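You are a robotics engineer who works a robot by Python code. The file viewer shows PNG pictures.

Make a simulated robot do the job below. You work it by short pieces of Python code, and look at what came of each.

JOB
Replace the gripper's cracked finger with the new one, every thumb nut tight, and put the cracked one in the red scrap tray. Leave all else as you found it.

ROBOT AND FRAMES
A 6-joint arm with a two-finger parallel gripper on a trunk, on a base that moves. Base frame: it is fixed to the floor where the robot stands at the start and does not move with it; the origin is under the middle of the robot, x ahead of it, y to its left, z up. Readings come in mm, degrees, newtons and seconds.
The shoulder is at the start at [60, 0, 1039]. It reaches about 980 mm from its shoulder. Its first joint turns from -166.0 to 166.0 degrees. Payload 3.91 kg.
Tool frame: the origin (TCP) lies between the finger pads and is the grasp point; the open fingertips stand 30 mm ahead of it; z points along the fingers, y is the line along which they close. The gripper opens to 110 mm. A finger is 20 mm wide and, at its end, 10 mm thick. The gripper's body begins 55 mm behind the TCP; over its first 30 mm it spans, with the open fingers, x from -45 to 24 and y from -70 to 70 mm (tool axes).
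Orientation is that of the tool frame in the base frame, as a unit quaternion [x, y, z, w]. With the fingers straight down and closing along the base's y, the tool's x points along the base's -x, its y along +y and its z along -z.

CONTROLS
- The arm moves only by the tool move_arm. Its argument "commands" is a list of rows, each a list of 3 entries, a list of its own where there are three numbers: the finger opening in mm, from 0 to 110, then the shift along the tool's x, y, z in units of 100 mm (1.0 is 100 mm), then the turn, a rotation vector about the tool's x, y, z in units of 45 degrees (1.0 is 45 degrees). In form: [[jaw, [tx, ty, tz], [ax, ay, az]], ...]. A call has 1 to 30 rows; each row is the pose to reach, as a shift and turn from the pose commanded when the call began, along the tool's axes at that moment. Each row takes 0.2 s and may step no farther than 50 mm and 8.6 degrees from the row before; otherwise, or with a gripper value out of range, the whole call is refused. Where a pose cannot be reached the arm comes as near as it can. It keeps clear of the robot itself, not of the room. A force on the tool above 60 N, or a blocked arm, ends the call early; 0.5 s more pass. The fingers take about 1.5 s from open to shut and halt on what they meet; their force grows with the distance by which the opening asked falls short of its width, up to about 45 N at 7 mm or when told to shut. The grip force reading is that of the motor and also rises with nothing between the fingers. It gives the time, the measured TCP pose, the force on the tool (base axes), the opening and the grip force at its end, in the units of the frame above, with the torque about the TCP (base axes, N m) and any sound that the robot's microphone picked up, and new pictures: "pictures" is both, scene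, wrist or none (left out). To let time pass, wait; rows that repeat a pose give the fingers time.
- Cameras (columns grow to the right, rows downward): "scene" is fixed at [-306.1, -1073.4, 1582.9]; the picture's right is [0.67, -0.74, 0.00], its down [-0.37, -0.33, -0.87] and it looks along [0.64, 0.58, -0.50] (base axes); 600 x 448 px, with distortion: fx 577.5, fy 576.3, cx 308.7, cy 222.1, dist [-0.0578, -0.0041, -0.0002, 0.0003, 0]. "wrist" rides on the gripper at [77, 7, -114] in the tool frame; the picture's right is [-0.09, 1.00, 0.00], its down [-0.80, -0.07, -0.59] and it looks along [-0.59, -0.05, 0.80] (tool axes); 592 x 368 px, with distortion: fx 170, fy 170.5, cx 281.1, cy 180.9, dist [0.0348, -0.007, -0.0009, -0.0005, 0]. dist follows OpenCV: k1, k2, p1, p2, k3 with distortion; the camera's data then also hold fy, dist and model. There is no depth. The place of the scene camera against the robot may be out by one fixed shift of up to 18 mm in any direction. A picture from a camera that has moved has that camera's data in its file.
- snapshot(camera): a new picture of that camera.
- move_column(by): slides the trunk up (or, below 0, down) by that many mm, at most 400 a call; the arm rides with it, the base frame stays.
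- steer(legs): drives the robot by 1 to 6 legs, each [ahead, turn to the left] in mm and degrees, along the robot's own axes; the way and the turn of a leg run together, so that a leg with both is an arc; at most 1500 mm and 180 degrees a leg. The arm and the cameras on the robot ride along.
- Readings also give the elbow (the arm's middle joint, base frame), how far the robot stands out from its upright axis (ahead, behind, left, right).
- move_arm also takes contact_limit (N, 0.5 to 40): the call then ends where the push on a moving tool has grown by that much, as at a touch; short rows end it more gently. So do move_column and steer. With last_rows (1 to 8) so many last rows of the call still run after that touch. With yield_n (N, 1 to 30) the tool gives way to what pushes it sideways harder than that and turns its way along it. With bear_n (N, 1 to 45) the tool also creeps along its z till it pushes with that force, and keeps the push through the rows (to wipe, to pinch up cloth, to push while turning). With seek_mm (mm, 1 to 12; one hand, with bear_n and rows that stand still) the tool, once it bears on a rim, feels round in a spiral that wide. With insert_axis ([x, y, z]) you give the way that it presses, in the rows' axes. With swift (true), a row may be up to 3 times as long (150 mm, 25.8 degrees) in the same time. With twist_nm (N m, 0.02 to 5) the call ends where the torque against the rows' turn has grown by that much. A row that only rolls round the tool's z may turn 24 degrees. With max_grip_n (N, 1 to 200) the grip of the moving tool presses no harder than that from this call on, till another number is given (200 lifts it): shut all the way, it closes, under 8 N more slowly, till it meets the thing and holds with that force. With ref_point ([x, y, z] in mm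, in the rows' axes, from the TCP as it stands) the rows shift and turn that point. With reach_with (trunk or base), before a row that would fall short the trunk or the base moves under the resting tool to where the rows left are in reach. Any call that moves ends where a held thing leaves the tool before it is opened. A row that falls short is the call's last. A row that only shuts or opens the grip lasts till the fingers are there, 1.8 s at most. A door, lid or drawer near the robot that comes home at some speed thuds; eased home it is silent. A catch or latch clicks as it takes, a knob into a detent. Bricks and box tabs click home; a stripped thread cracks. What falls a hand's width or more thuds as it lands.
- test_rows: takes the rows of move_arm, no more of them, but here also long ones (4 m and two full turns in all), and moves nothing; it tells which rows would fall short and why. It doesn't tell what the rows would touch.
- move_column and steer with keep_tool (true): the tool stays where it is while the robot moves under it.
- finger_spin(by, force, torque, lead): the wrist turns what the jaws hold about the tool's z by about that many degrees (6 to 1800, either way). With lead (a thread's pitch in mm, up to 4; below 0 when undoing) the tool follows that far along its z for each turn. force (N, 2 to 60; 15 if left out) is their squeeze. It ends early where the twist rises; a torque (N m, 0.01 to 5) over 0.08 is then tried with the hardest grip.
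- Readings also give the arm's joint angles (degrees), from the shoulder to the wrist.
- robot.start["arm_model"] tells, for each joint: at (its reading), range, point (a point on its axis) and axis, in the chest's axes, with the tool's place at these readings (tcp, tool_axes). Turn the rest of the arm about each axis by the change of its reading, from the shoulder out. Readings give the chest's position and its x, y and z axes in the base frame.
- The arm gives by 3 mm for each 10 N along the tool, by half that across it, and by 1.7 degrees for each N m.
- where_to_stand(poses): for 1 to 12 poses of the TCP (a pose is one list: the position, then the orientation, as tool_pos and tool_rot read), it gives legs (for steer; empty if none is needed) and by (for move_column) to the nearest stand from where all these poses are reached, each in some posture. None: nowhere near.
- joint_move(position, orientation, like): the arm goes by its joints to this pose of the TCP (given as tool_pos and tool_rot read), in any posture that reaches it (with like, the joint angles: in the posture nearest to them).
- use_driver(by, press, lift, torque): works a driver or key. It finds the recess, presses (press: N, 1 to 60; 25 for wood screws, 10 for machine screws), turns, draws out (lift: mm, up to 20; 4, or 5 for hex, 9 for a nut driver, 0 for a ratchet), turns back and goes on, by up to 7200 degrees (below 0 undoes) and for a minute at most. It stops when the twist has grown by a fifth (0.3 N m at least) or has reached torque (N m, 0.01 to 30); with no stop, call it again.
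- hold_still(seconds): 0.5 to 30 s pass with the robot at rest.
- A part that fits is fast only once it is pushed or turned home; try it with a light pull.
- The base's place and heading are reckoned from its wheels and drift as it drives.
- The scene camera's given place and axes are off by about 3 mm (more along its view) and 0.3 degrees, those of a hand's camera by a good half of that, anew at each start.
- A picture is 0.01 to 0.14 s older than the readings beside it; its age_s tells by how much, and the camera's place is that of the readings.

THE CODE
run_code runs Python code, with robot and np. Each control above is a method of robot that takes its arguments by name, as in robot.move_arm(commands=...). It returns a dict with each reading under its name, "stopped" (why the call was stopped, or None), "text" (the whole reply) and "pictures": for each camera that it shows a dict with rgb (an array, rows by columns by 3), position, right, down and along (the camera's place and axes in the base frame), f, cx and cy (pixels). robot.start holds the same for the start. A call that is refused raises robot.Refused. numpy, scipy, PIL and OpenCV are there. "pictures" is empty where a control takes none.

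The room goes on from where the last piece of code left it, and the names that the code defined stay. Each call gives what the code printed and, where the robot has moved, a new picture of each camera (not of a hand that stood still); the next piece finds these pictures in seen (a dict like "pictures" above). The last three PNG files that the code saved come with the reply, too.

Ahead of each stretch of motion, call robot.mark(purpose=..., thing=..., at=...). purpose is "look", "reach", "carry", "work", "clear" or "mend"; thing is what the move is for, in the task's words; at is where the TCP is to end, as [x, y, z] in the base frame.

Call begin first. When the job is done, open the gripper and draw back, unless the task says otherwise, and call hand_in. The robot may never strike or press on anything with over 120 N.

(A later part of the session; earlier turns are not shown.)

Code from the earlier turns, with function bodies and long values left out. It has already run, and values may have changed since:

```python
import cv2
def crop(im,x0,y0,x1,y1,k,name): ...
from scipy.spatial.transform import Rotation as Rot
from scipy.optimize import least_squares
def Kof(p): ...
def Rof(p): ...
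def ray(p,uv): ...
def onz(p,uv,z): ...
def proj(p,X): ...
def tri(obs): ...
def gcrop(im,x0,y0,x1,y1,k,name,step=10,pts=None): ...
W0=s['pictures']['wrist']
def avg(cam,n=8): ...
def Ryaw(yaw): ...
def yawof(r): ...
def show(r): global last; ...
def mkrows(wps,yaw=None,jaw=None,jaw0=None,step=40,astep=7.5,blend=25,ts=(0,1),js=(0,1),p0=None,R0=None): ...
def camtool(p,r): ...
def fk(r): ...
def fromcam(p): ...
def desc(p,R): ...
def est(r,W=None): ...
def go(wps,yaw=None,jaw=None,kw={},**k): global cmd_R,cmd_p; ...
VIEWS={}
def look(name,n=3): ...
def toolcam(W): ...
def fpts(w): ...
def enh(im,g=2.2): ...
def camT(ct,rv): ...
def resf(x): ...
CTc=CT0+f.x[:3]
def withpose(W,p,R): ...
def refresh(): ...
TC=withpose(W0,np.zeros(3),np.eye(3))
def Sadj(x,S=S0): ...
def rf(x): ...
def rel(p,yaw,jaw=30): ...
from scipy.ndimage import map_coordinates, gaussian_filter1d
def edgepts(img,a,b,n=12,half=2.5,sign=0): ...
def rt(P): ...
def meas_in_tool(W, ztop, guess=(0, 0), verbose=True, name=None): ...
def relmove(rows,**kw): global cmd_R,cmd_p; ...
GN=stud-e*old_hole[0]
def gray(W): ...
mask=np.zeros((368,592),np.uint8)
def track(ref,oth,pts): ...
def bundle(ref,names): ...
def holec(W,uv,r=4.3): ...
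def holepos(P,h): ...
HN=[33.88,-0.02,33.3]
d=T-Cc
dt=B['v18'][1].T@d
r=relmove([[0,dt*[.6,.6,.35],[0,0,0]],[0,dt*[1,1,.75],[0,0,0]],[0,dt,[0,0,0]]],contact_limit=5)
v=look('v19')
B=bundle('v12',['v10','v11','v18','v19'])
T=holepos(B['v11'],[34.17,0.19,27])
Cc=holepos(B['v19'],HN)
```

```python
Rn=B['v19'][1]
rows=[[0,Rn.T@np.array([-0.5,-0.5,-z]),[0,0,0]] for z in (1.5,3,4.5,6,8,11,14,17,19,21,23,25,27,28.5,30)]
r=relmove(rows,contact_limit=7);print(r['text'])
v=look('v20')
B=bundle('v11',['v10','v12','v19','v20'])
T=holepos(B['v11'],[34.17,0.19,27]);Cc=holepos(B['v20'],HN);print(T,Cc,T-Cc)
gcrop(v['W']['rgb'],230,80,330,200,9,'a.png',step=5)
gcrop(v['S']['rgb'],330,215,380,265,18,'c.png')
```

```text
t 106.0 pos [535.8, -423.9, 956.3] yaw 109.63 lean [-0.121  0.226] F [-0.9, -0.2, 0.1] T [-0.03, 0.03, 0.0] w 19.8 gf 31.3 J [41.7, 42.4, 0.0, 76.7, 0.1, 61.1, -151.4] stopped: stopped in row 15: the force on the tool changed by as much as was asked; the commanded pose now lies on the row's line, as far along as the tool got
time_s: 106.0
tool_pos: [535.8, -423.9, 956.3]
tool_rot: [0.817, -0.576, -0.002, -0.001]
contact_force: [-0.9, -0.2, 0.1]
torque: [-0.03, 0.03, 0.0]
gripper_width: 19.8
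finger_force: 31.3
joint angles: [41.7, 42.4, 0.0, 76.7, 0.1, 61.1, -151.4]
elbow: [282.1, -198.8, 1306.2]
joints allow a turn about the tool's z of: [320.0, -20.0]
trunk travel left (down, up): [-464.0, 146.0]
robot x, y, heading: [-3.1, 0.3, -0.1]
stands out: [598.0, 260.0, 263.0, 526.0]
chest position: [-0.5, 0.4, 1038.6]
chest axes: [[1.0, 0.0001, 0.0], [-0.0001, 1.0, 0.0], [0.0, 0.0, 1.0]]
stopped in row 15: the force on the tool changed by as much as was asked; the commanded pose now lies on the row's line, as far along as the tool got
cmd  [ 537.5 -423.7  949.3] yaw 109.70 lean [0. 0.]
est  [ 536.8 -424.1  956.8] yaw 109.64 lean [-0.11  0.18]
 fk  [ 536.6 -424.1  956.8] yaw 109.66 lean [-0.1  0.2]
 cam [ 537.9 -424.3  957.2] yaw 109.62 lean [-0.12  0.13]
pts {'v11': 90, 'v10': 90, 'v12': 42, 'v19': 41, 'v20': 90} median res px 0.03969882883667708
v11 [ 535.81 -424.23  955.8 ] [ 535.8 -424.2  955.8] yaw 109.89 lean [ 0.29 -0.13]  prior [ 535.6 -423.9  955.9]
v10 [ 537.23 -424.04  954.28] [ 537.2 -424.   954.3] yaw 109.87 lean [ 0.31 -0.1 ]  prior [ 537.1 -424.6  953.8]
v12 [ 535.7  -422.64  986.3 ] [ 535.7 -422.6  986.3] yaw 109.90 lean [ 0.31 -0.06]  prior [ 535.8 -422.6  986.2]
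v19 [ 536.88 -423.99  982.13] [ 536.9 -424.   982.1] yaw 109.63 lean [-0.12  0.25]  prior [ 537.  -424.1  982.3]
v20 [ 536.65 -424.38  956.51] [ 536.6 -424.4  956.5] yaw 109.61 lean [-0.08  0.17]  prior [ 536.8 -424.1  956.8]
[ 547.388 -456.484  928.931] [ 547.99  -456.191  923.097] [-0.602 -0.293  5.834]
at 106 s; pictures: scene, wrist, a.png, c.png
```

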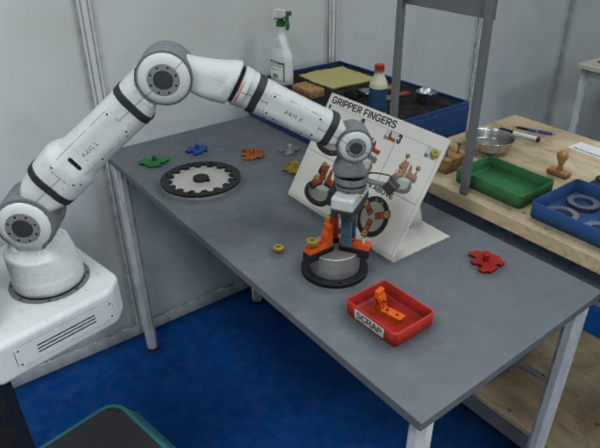

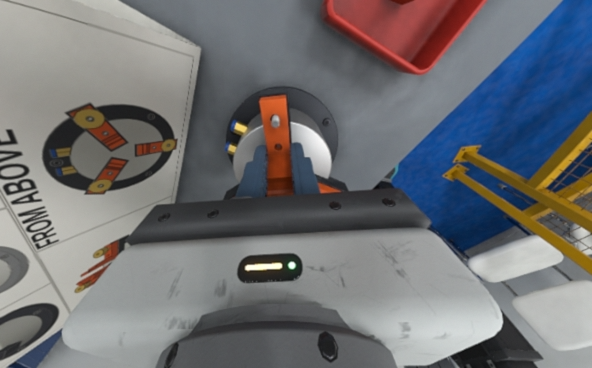

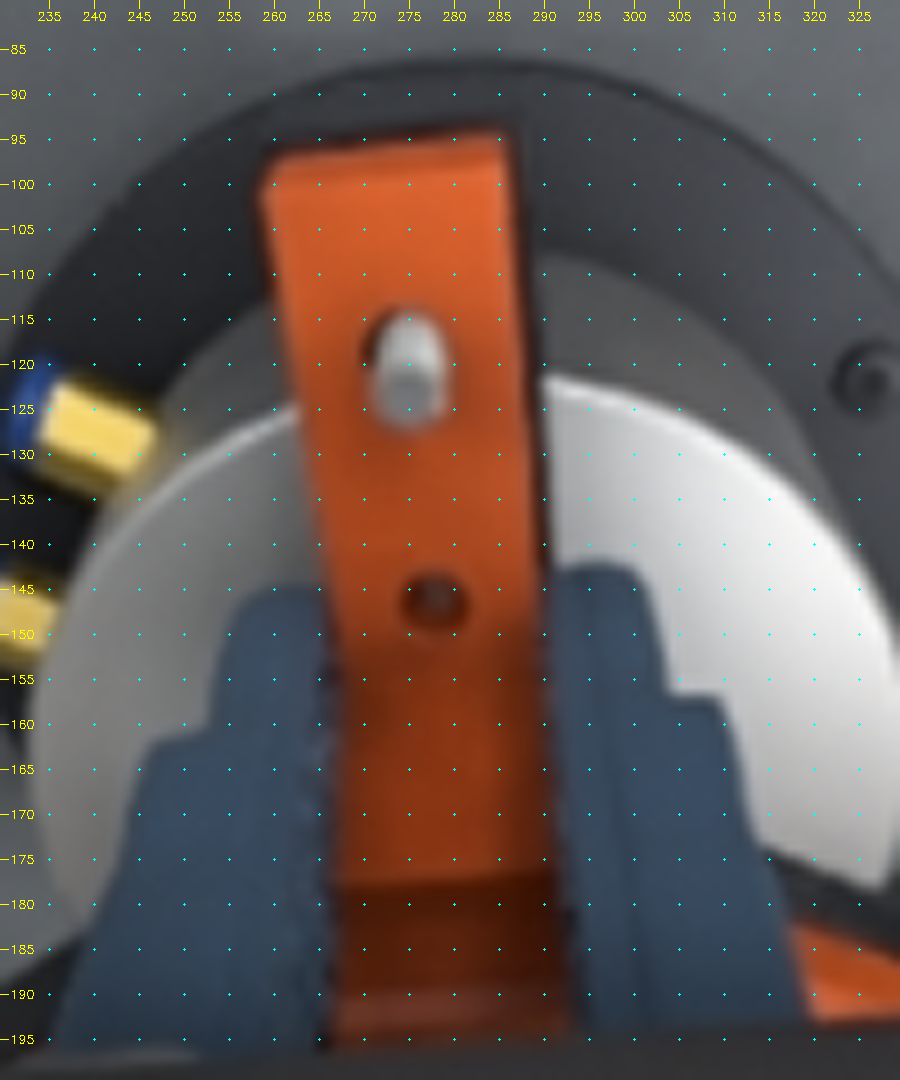

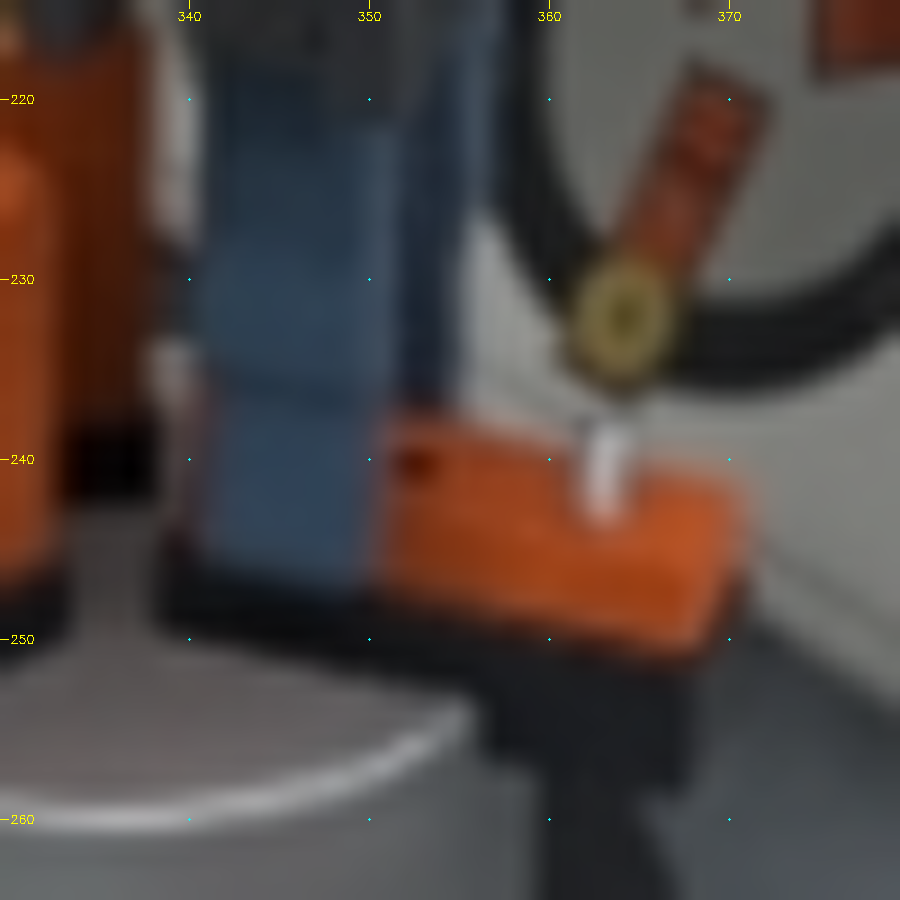

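```python
cmd_p=B['v20'][0].copy();cmd_R=Ryaw(109.65)
robot.mark(purpose='clear',thing="new finger",at=[536.6,-424.4,1010])
r=robot.move_arm(commands=[[38,[0,0,0],[0,0,0]]]);show(r)
robot.mark(purpose='reach',thing="thumb nut",at=[490.3,-255.5,886])
r=go([[536.6,-424.4,1045],[490.3,-255.5,1035],[490.3,-255.5,912]],None,38,blend=40)
v=look('v21')
V=v['W'];
gcrop(v['W']['rgb'],230,100,330,200,9,'a.png',step=5,pts=proj(V,[[490.3,-255.5,866]]))
gcrop(v['S']['rgb'],250,195,400,295,7,'c.png')
```

```text
t 106.7 pos [537.4, -424.6, 957.0] yaw 109.63 lean [-0.121  0.226] F [-0.2, -0.4, -0.4] T [0.0, 0.0, 0.01] w 37.3 gf 0.1 J [41.6, 42.4, 0.0, 76.7, 0.1, 61.1, -151.3] stopped: None
t 109.4 pos [490.9, -253.8, 912.8] yaw 109.63 lean [-0.121  0.226] F [-0.8, -0.3, -0.6] T [0.0, 0.03, 0.02] w 37.3 gf 0.0 J [30.6, 29.0, 0.0, 109.4, 0.2, 41.7, -140.3] stopped: None
cmd  [ 490.3 -255.5  912. ] yaw 109.65 lean [0. 0.]
est  [ 490.6 -254.   913.1] yaw 109.57 lean [-0.09  0.16]
 fk  [ 490.5 -254.   913.8] yaw 109.56 lean [-0.03  0.16]
 cam [ 490.4 -254.3  912.7] yaw 109.52 lean [-0.12  0.08]
at 109 s; pictures: scene, wrist, a.png, c.png
```

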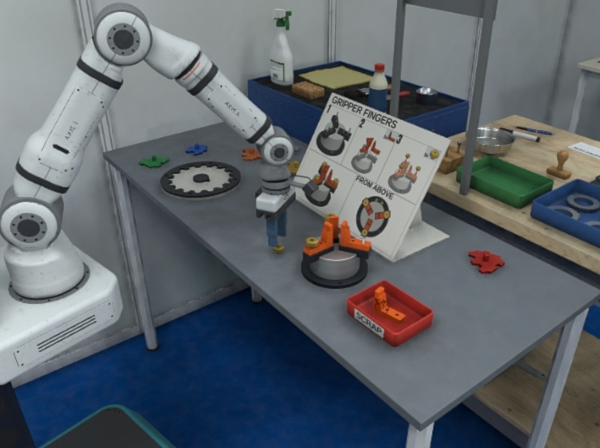

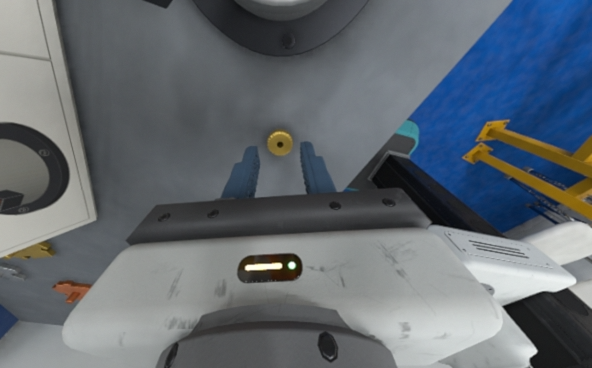

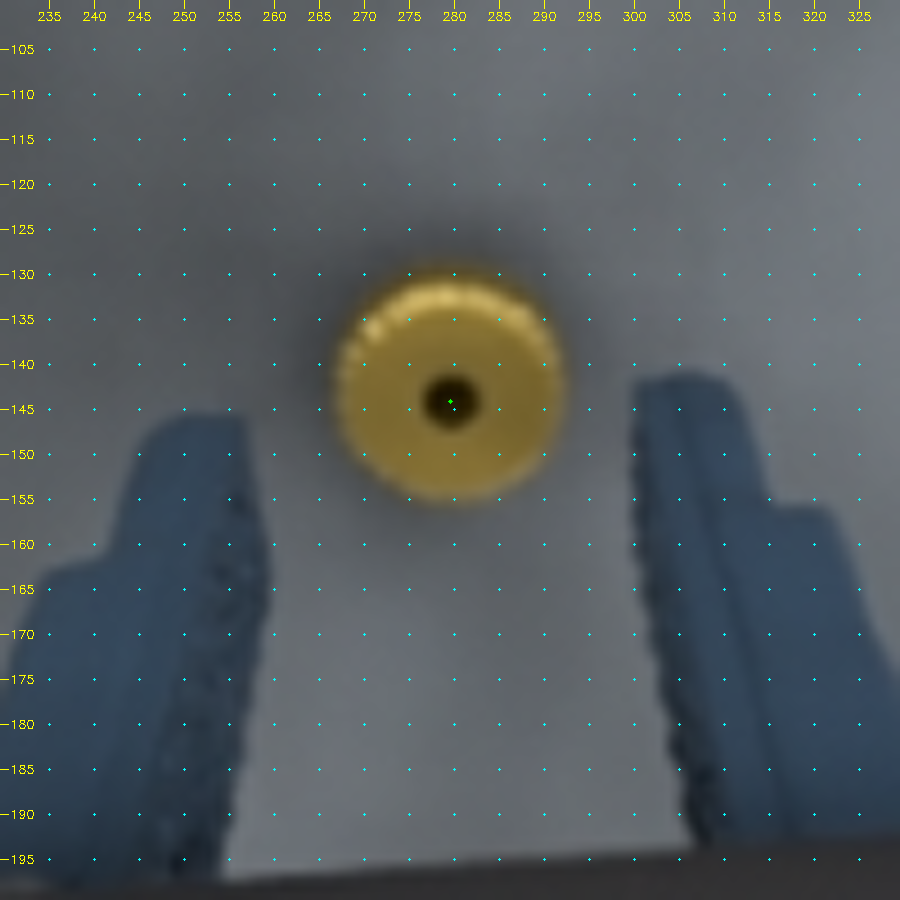

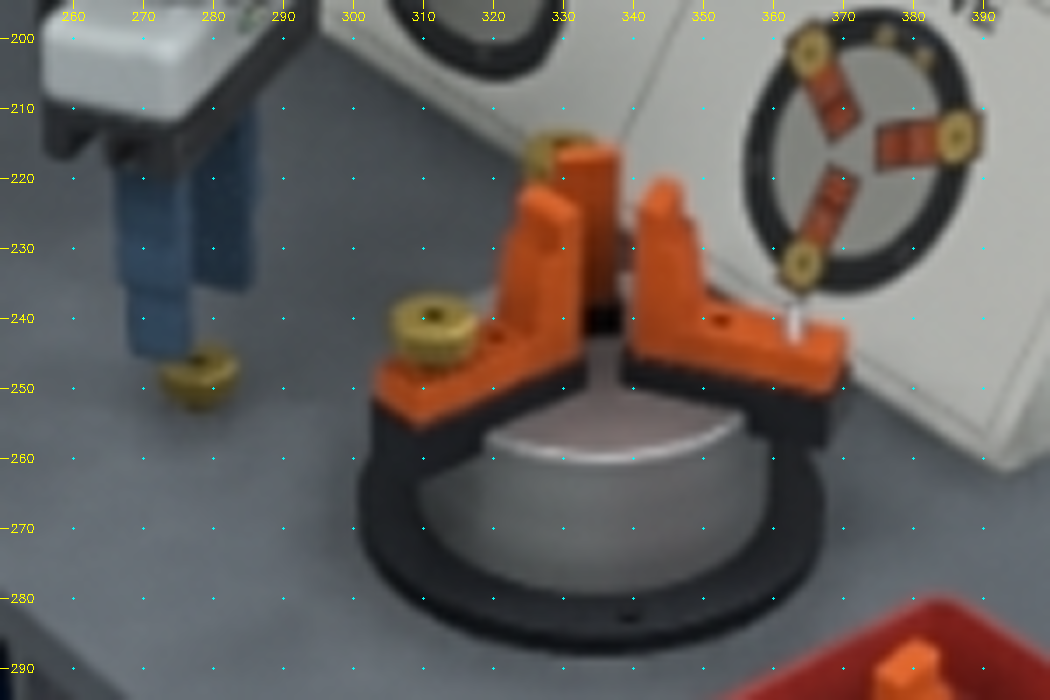

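```python
cmd_p=v['p'].copy()
r=go([[490.4,-255.2,886.1]],None,33,jaw0=38,step=20)
r=relmove([[0,[0,0,0],[0,0,0]]],max_grip_n=25)
v=look('v22')
for n in('v4','v5','v6','v8','v22'):
    c=holec(VIEWS[n]['W'],(278.9,159),3.5);print(n,c,onz(TC,c[0],20))
gcrop(v['W']['rgb'],230,110,330,200,9,'a.png',step=5,pts=proj(TC,[[0,0,20]]))
```

```text
t 110.2 pos [491.5, -255.7, 885.0] yaw 109.63 lean [-0.055  0.319] F [1.0, -0.9, 0.1] T [0.02, 0.01, 0.05] w 34.7 gf 0.2 J [30.7, 32.0, 0.0, 109.9, 0.2, 38.3, -140.5] stopped: None
t 111.2 pos [491.4, -255.6, 885.4] yaw 109.63 lean [-0.215  0.292] F [-0.4, -0.2, -0.1] T [-0.01, 0.05, 0.03] w 24.5 gf 21.0 J [30.7, 32.0, 0.0, 109.9, 0.2, 38.4, -140.5] stopped: None
cmd  [ 490.4 -255.2  886.1] yaw 109.65 lean [0. 0.]
est  [ 490.7 -255.   885.1] yaw 109.61 lean [-0.2   0.23]
 fk  [ 490.6 -255.   885.2] yaw 109.65 lean [-0.2   0.26]
 cam [ 490.3 -254.4  884.7] yaw 109.56 lean [-0.18  0.15]
v4 (array([278.935, 158.086]), (6.082443714141846, 6.95460844039917)) [ 0.501  0.245 20.   ]
v5 (array([279.153, 159.573]), (6.414492607116699, 7.457449913024902)) [-1.013  0.295 20.   ]
v6 (array([278.958, 159.028]), (6.506938457489014, 7.051235675811768)) [-0.446  0.174 20.   ]
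v8 (array([278.955, 159.024]), (6.4313788414001465, 6.878795623779297)) [-0.442  0.172 20.   ]
v22 (array([279.004, 159.719]), (6.156752109527588, 6.9400811195373535)) [-1.148  0.147 20.   ]
at 111 s; pictures: scene, wrist, a.png
```

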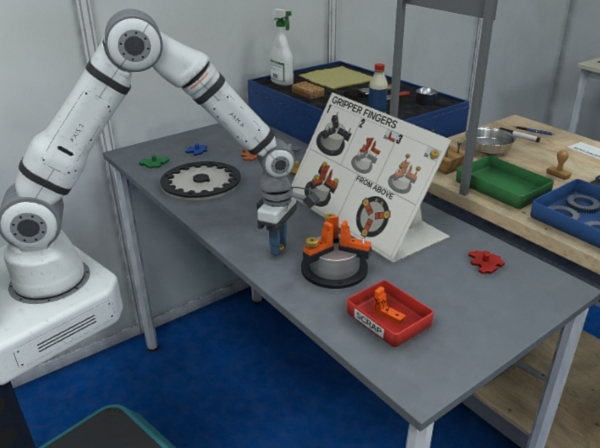

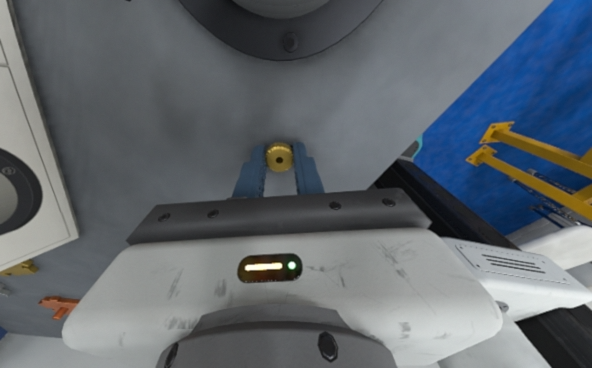

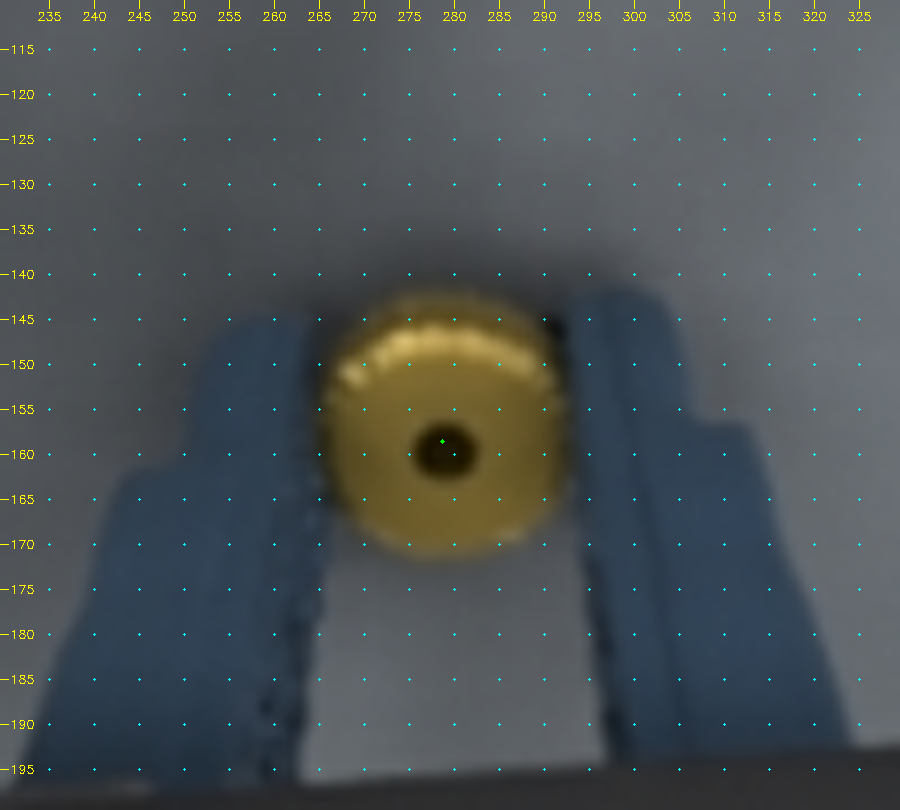

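```python
robot.mark(purpose='carry',thing="thumb nut",at=[547.4,-456.5,973])
cmd_p=np.array([490.6,-254.7,885.5])
r=go([[490.6,-254.7,1030],[547.4,-456.5,1035],[547.4,-456.5,990]],None,0,blend=35)
v=look('v23')
B=bundle('v12',['v11','v20','v19','v6','v23'])
NH=[-0.35,0.15,35.5]
T=holepos(B['v11'],[34.17,0.19,27]);Cc=holepos(B['v23'],NH);print(T,holepos(B['v6'],[-0.2,0.17,36]),Cc,T-Cc)
gcrop(v['W']['rgb'],230,100,330,200,9,'a.png',step=5)
gcrop(v['S']['rgb'],330,205,390,265,15,'c.png')
```

```text
t 114.1 pos [548.0, -460.3, 989.1] yaw 109.63 lean [-0.187  0.132] F [-1.0, 0.6, -0.2] T [0.0, 0.0, 0.0] w 24.3 gf 26.3 J [43.4, 45.6, 0.0, 65.4, 0.1, 69.3, -153.0] stopped: None
cmd  [ 547.4 -456.5  990. ] yaw 109.65 lean [0. 0.]
est  [ 547.4 -460.   989.4] yaw 109.59 lean [-0.15  0.17]
 fk  [ 546.7 -459.7  989.4] yaw 109.57 lean [-0.16  0.27]
 cam [ 547.4 -460.1  989.7] yaw 109.58 lean [-0.09  0.12]
pts {'v12': 72, 'v11': 53, 'v20': 65, 'v19': 72, 'v6': 25, 'v23': 53} median res px 0.04545292659567224
v12 [ 535.65 -422.55  986.44] [ 535.7 -422.5  986.4] yaw 109.87 lean [ 0.32 -0.1 ]  prior [ 535.8 -422.6  986.2]
v11 [ 535.81 -424.24  955.83] [ 535.8 -424.2  955.8] yaw 109.88 lean [ 0.28 -0.12]  prior [ 535.6 -423.9  955.9]
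v20 [ 536.69 -424.45  956.52] [ 536.7 -424.4  956.5] yaw 109.61 lean [-0.09  0.18]  prior [ 536.8 -424.1  956.8]
v19 [ 536.85 -423.98  982.15] [ 536.9 -424.   982.2] yaw 109.61 lean [-0.1   0.26]  prior [ 537.  -424.1  982.3]
v6 [ 547.42 -456.29  979.17] [ 547.4 -456.3  979.2] yaw 105.40 lean [ 0.46 -0.2 ]  prior [ 547.4 -456.6  979.3]
v23 [ 547.52 -459.92  989.7 ] [ 547.5 -459.9  989.7] yaw 109.59 lean [-0.17  0.2 ]  prior [ 547.4 -460.   989.4]
[ 547.379 -456.499  928.957] [ 547.498 -456.266  943.168] [ 547.156 -459.515  954.206] [  0.223   3.016 -25.249]
at 114 s; pictures: scene, wrist, a.png, c.png
```

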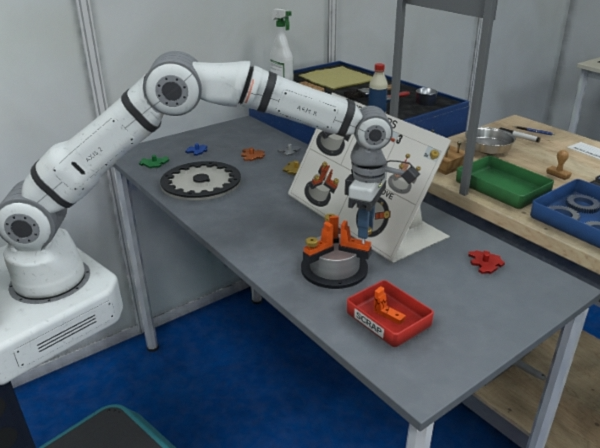

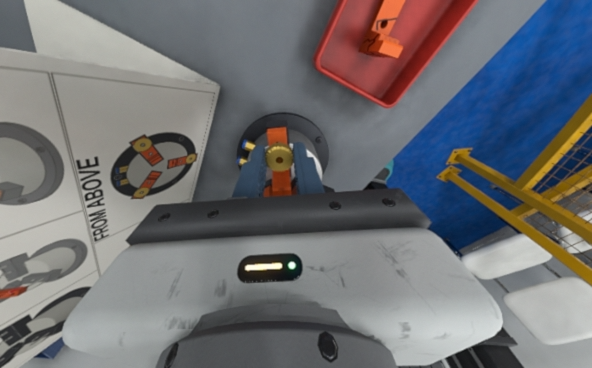

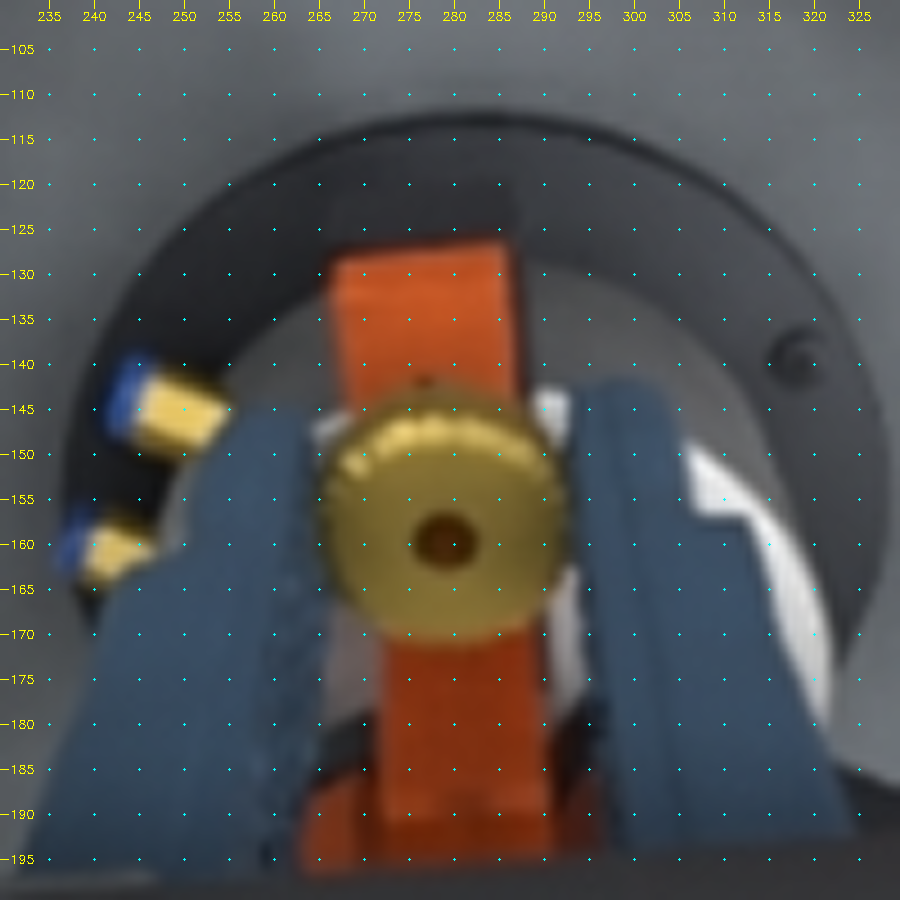

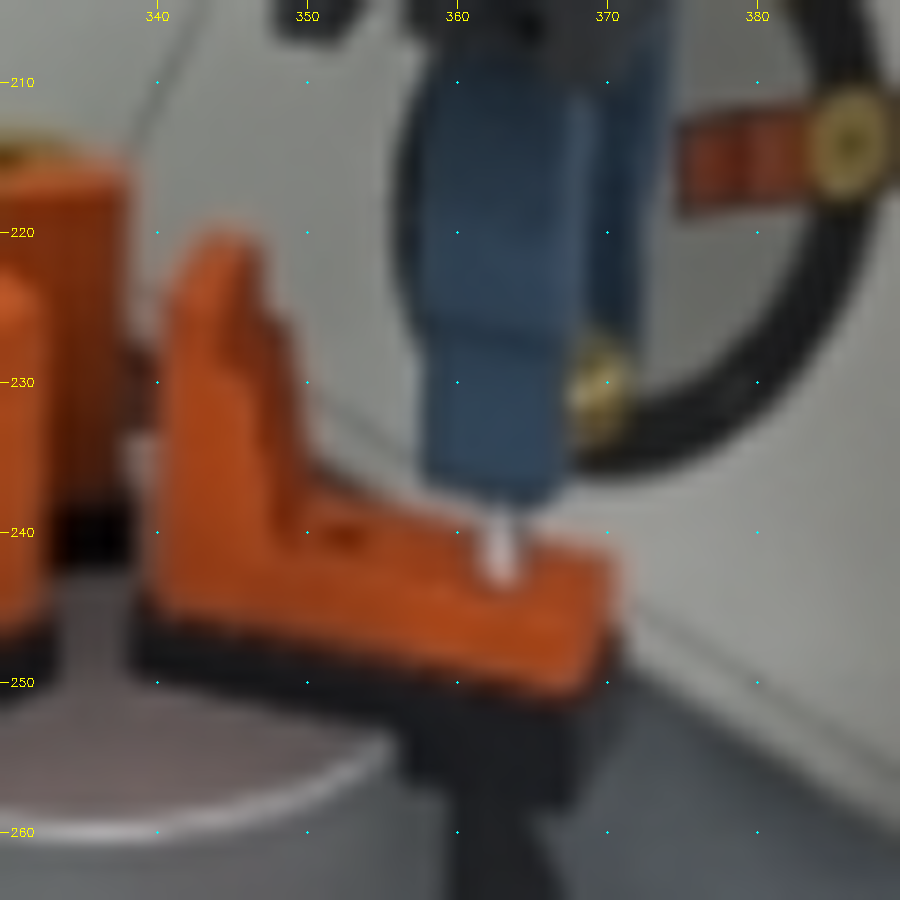

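```python
dt=B['v23'][1].T@np.array([-0.2,2.6,-6.0])
r=relmove([[0,dt*[.7,.7,.4],[0,0,0]],[0,dt,[0,0,0]]],contact_limit=4)
v=look('v24')
B2=bundle('v23',['v6','v24','v12'])
T=holepos(B2['v6'],[-0.2,0.17,36])+[-0.06,-0.12,0];Cc=holepos(B2['v24'],NH);print(T,Cc,T-Cc)
```

```text
t 114.8 pos [547.1, -457.6, 983.2] yaw 109.63 lean [-0.187  0.132] F [0.2, -0.6, -0.4] T [-0.04, 0.01, 0.03] w 24.3 gf 26.5 J [43.2, 45.5, 0.0, 66.5, 0.1, 68.2, -152.8] stopped: None
cmd  [ 547.2 -453.9  984. ] yaw 109.65 lean [0. 0.]
est  [ 547.3 -457.4  983.7] yaw 109.60 lean [-0.14  0.18]
 fk  [ 547.1 -456.9  983.6] yaw 109.57 lean [-0.1   0.21]
 cam [ 547.6 -457.6  984.3] yaw 109.60 lean [-0.13  0.2 ]
pts {'v23': 72, 'v6': 63, 'v24': 72, 'v12': 44} median res px 0.040396147902106584
v23 [ 547.37 -460.16  989.84] [ 547.4 -460.2  989.8] yaw 109.58 lean [-0.15  0.19]  prior [ 547.4 -460.   989.4]
v6 [ 547.56 -456.35  979.06] [ 547.6 -456.3  979.1] yaw 105.42 lean [ 0.47 -0.19]  prior [ 547.4 -456.6  979.3]
v24 [ 547.08 -457.41  983.31] [ 547.1 -457.4  983.3] yaw 109.56 lean [-0.13  0.14]  prior [ 547.3 -457.4  983.7]
v12 [ 535.78 -422.69  986.34] [ 535.8 -422.7  986.3] yaw 109.87 lean [ 0.33 -0.08]  prior [ 535.8 -422.6  986.2]
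[ 547.581 -456.442  943.062] [ 546.735 -457.043  947.814] [ 0.846  0.601 -4.753]
at 115 s; pictures: scene, wrist
```

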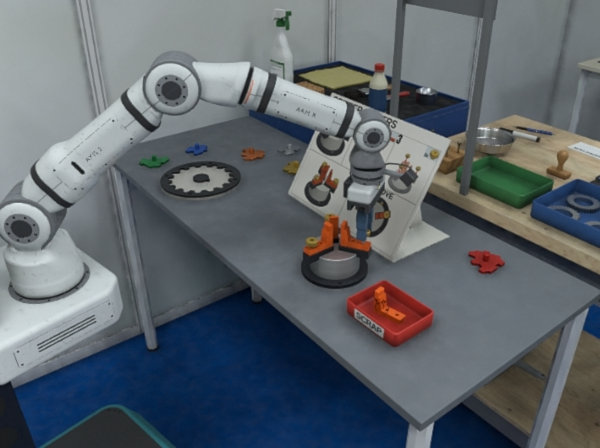

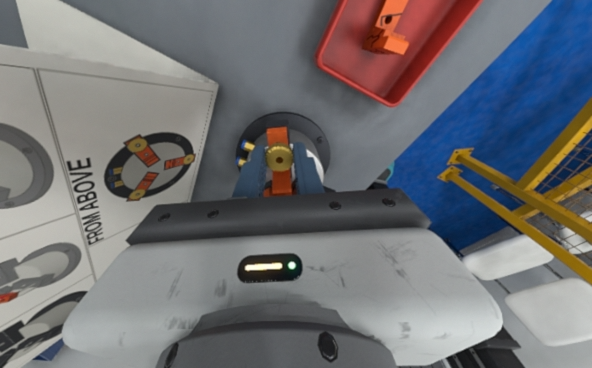

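```python
Rn=B2['v24'][1]
rows=[[0,Rn.T@np.array([0.7,0.55,-z]),[0,0,0]] for z in (1,2,3.5,5,6.5,8,9.5,11,12.5,14,15.5,17)]
r=relmove(rows,contact_limit=4);print(r['text'])
v=look('v25')
B2=bundle('v24',['v6','v23','v25'])
T=holepos(B2['v6'],[-0.2,0.17,36])+[-0.06,-0.12,0];Cc=holepos(B2['v25'],NH);print(T,Cc,T-Cc)
print(holec(v['W'],(278.9,159),3.5))
gcrop(v['W']['rgb'],230,100,330,200,9,'a.png',step=5)
gcrop(v['S']['rgb'],330,205,390,265,15,'c.png')
```

```text
t 117.2 pos [548.6, -457.6, 973.4] yaw 109.63 lean [-0.187  0.132] F [-0.6, 0.4, -0.4] T [-0.02, 0.01, 0.03] w 24.3 gf 26.8 J [43.1, 46.0, 0.0, 67.2, 0.0, 67.1, -152.7] stopped: stopped in row 10: the force on the tool changed by as much as was asked; the commanded pose now lies on the row's line, as far along as the tool got
time_s: 117.2
tool_pos: [548.6, -457.6, 973.4]
tool_rot: [0.817, -0.576, -0.002, 0.0]
contact_force: [-0.6, 0.4, -0.4]
torque: [-0.02, 0.01, 0.03]
gripper_width: 24.3
finger_force: 26.8
joint angles: [43.1, 46.0, 0.0, 67.2, 0.0, 67.1, -152.7]
elbow: [288.6, -216.0, 1286.3]
joints allow a turn about the tool's z of: [320.0, -20.0]
trunk travel left (down, up): [-464.0, 146.0]
robot x, y, heading: [-3.1, 0.3, -0.1]
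stands out: [609.0, 260.0, 263.0, 558.0]
chest position: [-0.5, 0.4, 1038.7]
chest axes: [[1.0, 0.0001, -0.0001], [-0.0001, 1.0, 0.0], [0.0001, 0.0, 1.0]]
stopped in row 10: the force on the tool changed by as much as was asked; the commanded pose now lies on the row's line, as far along as the tool got
cmd  [ 548.  -453.4  967. ] yaw 109.65 lean [0. 0.]
est  [ 547.8 -456.4  973.4] yaw 109.63 lean [-0.17  0.18]
 fk  [ 547.2 -455.9  973.5] yaw 109.61 lean [-0.23  0.2 ]
 cam [ 547.5 -455.7  973.3] yaw 109.65 lean [-0.1   0.19]
pts {'v24': 86, 'v6': 65, 'v23': 86, 'v25': 84} median res px 0.042719166394618924
v24 [ 547.07 -457.42  983.31] [ 547.1 -457.4  983.3] yaw 109.60 lean [-0.14  0.18]  prior [ 547.3 -457.4  983.7]
v6 [ 547.6  -456.31  979.26] [ 547.6 -456.3  979.3] yaw 105.43 lean [ 0.47 -0.2 ]  prior [ 547.4 -456.6  979.3]
v23 [ 547.39 -459.96  989.71] [ 547.4 -460.   989.7] yaw 109.60 lean [-0.16  0.19]  prior [ 547.4 -460.   989.4]
v25 [ 547.77 -456.74  973.45] [ 547.8 -456.7  973.5] yaw 109.59 lean [-0.15  0.16]  prior [ 547.8 -456.4  973.4]
[ 547.618 -456.405  943.26 ] [ 547.417 -456.363  937.956] [ 0.201 -0.042  5.304]
(array([278.872, 159.549]), (6.060550689697266, 6.935970306396484))
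at 117 s; pictures: scene, wrist, a.png, c.png
```

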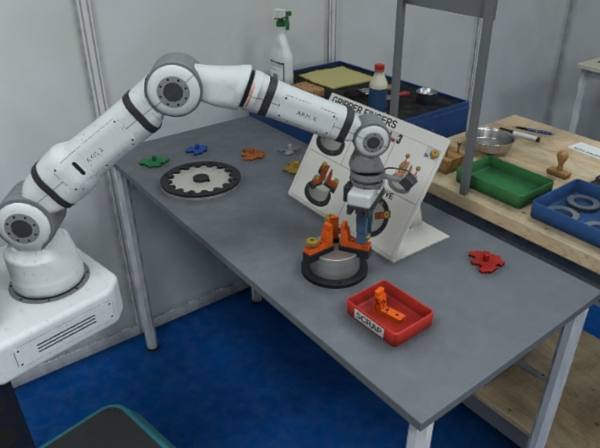

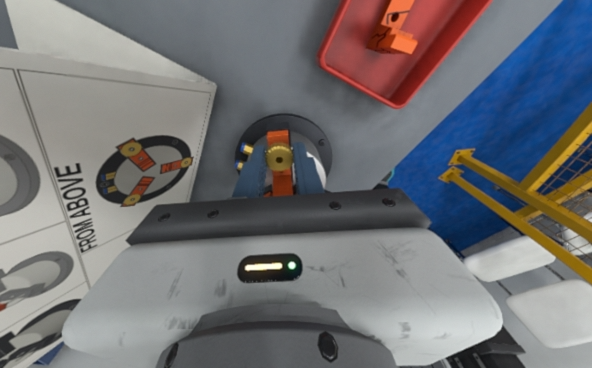

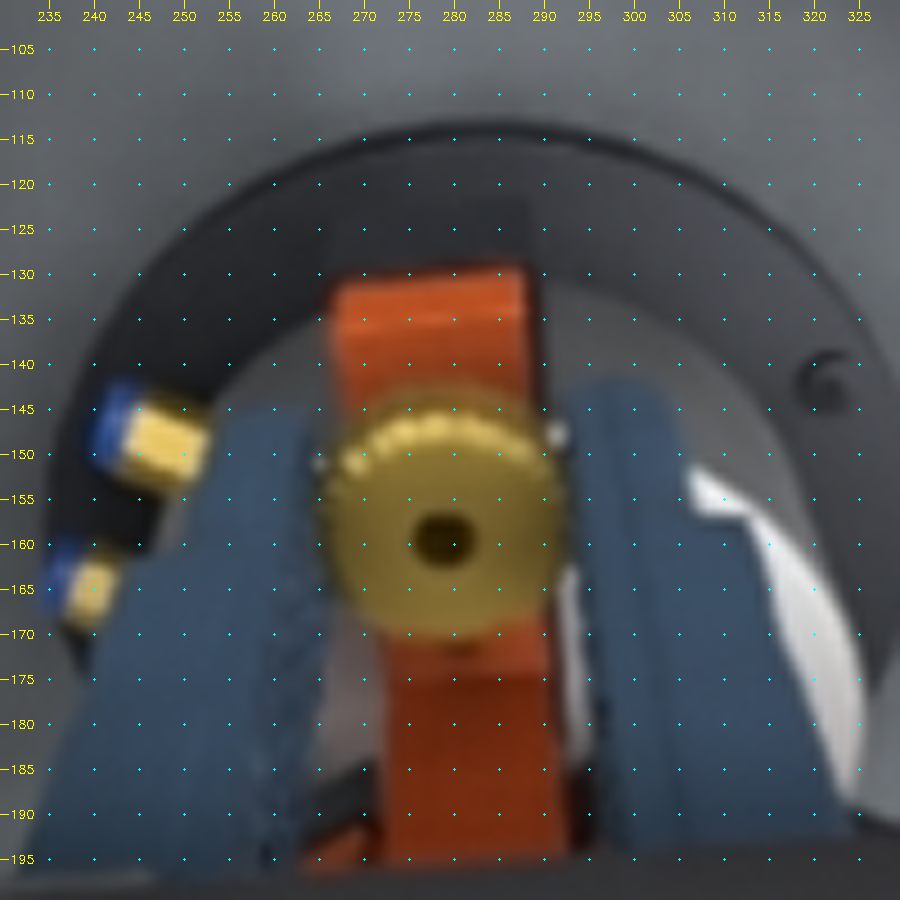

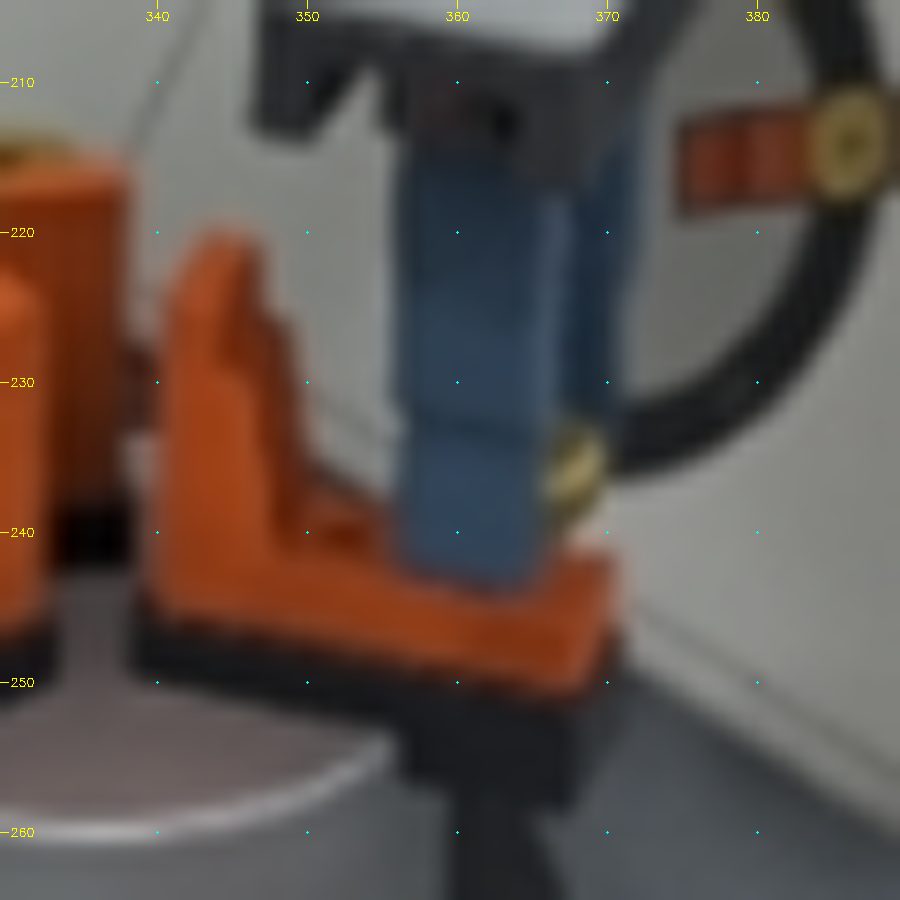

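```python
robot.mark(purpose='work',thing="thumb nut of the new finger",at=[547.5,-456.5,968.5])
r=robot.move_arm(commands=[[21,[0,0,0.008],[0,0,0]]],max_grip_n=200);show(r)
r=robot.finger_spin(by=1800,force=15,torque=0.6,lead=1.0)
show(r);print(r['text'])
v=look('v26')
c=holec(v['W'],(278.9,159),3.5);print(c)
gcrop(v['W']['rgb'],230,100,330,200,9,'a.png',step=5,pts=proj(v['W'],[[547.4,-456.4,949.3]]))
gcrop(v['S']['rgb'],295,195,400,295,9,'c.png')
```

```text
t 117.8 pos [548.6, -457.5, 973.4] yaw 109.63 lean [-0.094  0.066] F [-0.3, -3.2, 1.3] T [0.02, -0.01, 0.01] w 24.4 gf 23.1 J [43.1, 45.9, 0.0, 67.3, 0.0, 66.9, -152.6] stopped: None
t 183.4 pos [547.8, -456.1, 967.4] yaw -114.08 lean [0.265 0.855] F [0.4, 0.6, 0.6] T [0.04, -0.03, -0.01] w 38.6 gf 0.1 J [43.4, 46.4, 0.0, 67.4, 0.8, 66.6, 70.3] stopped: it turns too hard, or the strokes slip, at about 0.43 N m
time_s: 183.4
tool_pos: [547.8, -456.1, 967.4]
tool_rot: [0.839, 0.544, 0.006, -0.005]
contact_force: [0.4, 0.6, 0.6]
mean force: [-0.22, 0.6, 0.24]
torque: [0.04, -0.03, -0.01]
gripper_width: 38.6
finger_force: 0.1
joint angles: [43.4, 46.4, 0.0, 67.4, 0.8, 66.6, 70.3]
elbow: [290.2, -215.8, 1285.9]
trunk travel left (down, up): [-464.0, 146.0]
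robot x, y, heading: [-3.1, 0.3, -0.1]
stands out: [609.0, 260.0, 263.0, 515.0]
chest position: [-0.4, 0.4, 1038.7]
chest axes: [[1.0, 0.0001, -0.0002], [-0.0001, 1.0, 0.0], [0.0002, 0.0, 1.0]]
fingers rolled: 1470.0
strokes: 11
stopped: it turns too hard, or the strokes slip, at about 0.43 N m
cmd  [ 548.  -453.4  967. ] yaw 109.65 lean [0. 0.]
est  [ 547.8 -455.8  967.5] yaw -114.04 lean [0.25 0.84]
 fk  [ 546.9 -456.5  967.6] yaw -114.02 lean [0.2 0.8]
 cam [ 548.7 -454.7  967.4] yaw -114.03 lean [0.28 0.85]
(array([278.756, 160.654]), (6.061076641082764, 7.067562580108643))
at 183 s; pictures: scene, wrist, a.png, c.png
```

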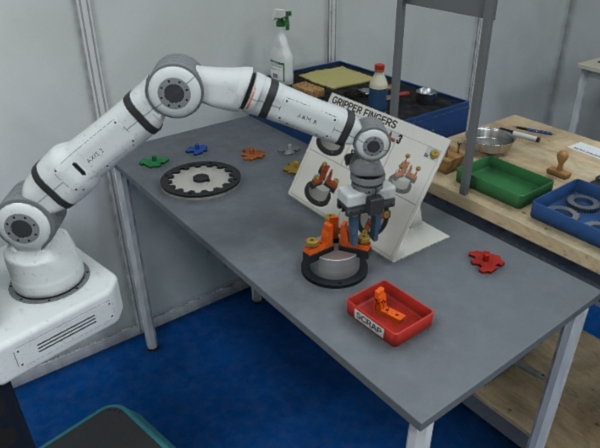

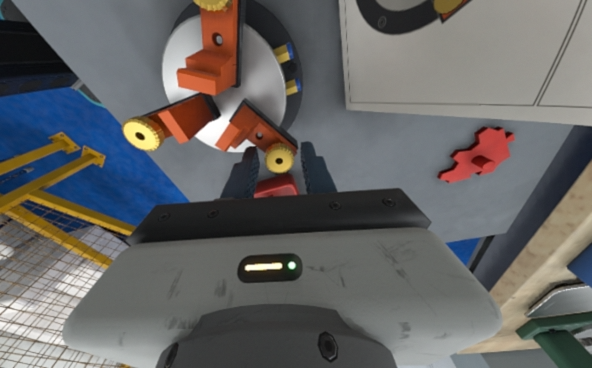

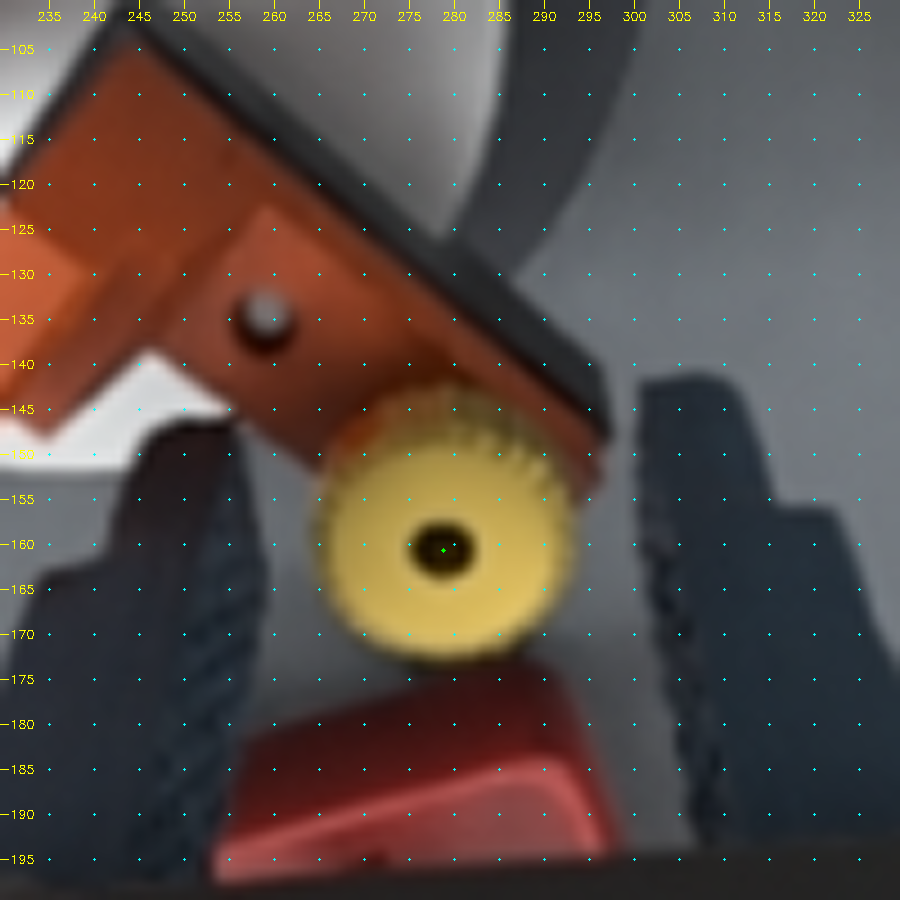

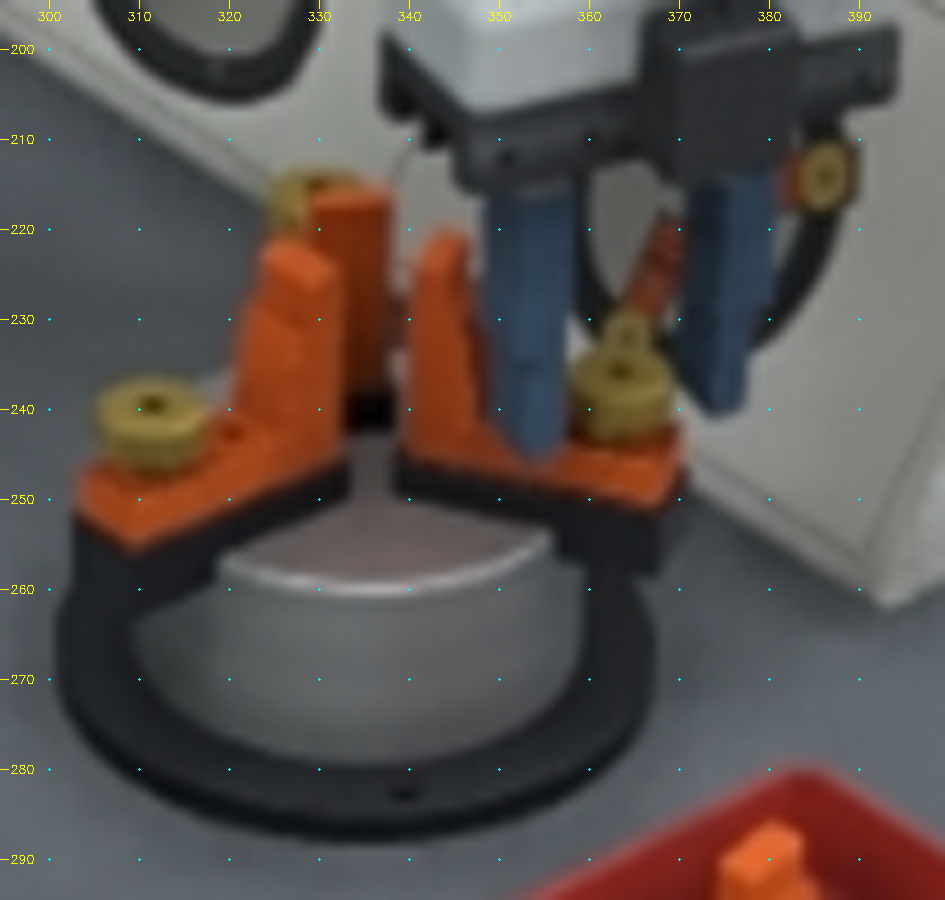

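```python
def darkc(S,uv,h=2):
    g=S['rgbf'][...,:2].mean(2);x,y=np.round(uv).astype(int);P=g[y-h:y+h+1,x-h-1:x+h+2];w=np.clip(np.percentile(P,55)-P,0,None)
    Y,X=np.mgrid[y-h:y+h+1,x-h-1:x+h+2];return np.array([(w*X).sum(),(w*Y).sum()])/w.sum()
for n in('v1','v4','v5','v26'): print(n,darkc(VIEWS[n]['S'],(363.4,236)),darkc(VIEWS[n]['S'],(311.4,240)))
NUT={}
for nm,X,vs in(('A',[462.6,-384.3,950.5],['v1','v2','v3','v4','v5','v26']),('B',[567.4,-347,949.8],['v1','v2']),('Cold',[547.3,-456.4,949.3],['v2','v3','v4'])):
    ob=[]
    for n in vs:
        W=VIEWS[n]['W'];uv=proj(W,X)[0];rr=np.mean(np.linalg.norm(proj(W,np.array(X)+[[3.1,0,0],[0,3.1,0]])-uv,axis=1))
        if n=='v1': c={'A':(262.3,95.5),'B':(357.3,83.7)}[nm]
        elif n=='v2' and nm!='Cold': c={'A':(190.7,28.0),'B':(345.6,7.0)}[nm]
        else: c=holec(W,uv,rr)[0]
        ob.append((W,c))
    NUT[nm]=tri(ob)[0];print(nm,tri(ob))
gcrop(v['W']['rgb'],110,0,320,190,6,'a.png')
a=np.hstack([VIEWS[n]['S']['rgb'][222:258,348:378] for n in('v4','v26')]);crop(a,0,0,60,36,20,'b.png')
```

```text
v1 [363.156 235.652] [311.43  239.394]
v4 [362.527 236.088] [311.578 239.359]
v5 [363.072 235.535] [311.607 239.368]
v26 [362.919 235.79 ] [311.527 239.38 ]
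A (array([ 462.632, -384.034,  950.611]), [0.4, 0.2, 0.4, 0.4, 0.3, 0.6])
B (array([ 567.422, -346.989,  949.837]), [0.1, 0.1])
Cold (array([ 547.417, -456.295,  950.103]), [0.2, 0.4, 0.6])
at 183 s; pictures: a.png, b.png
```

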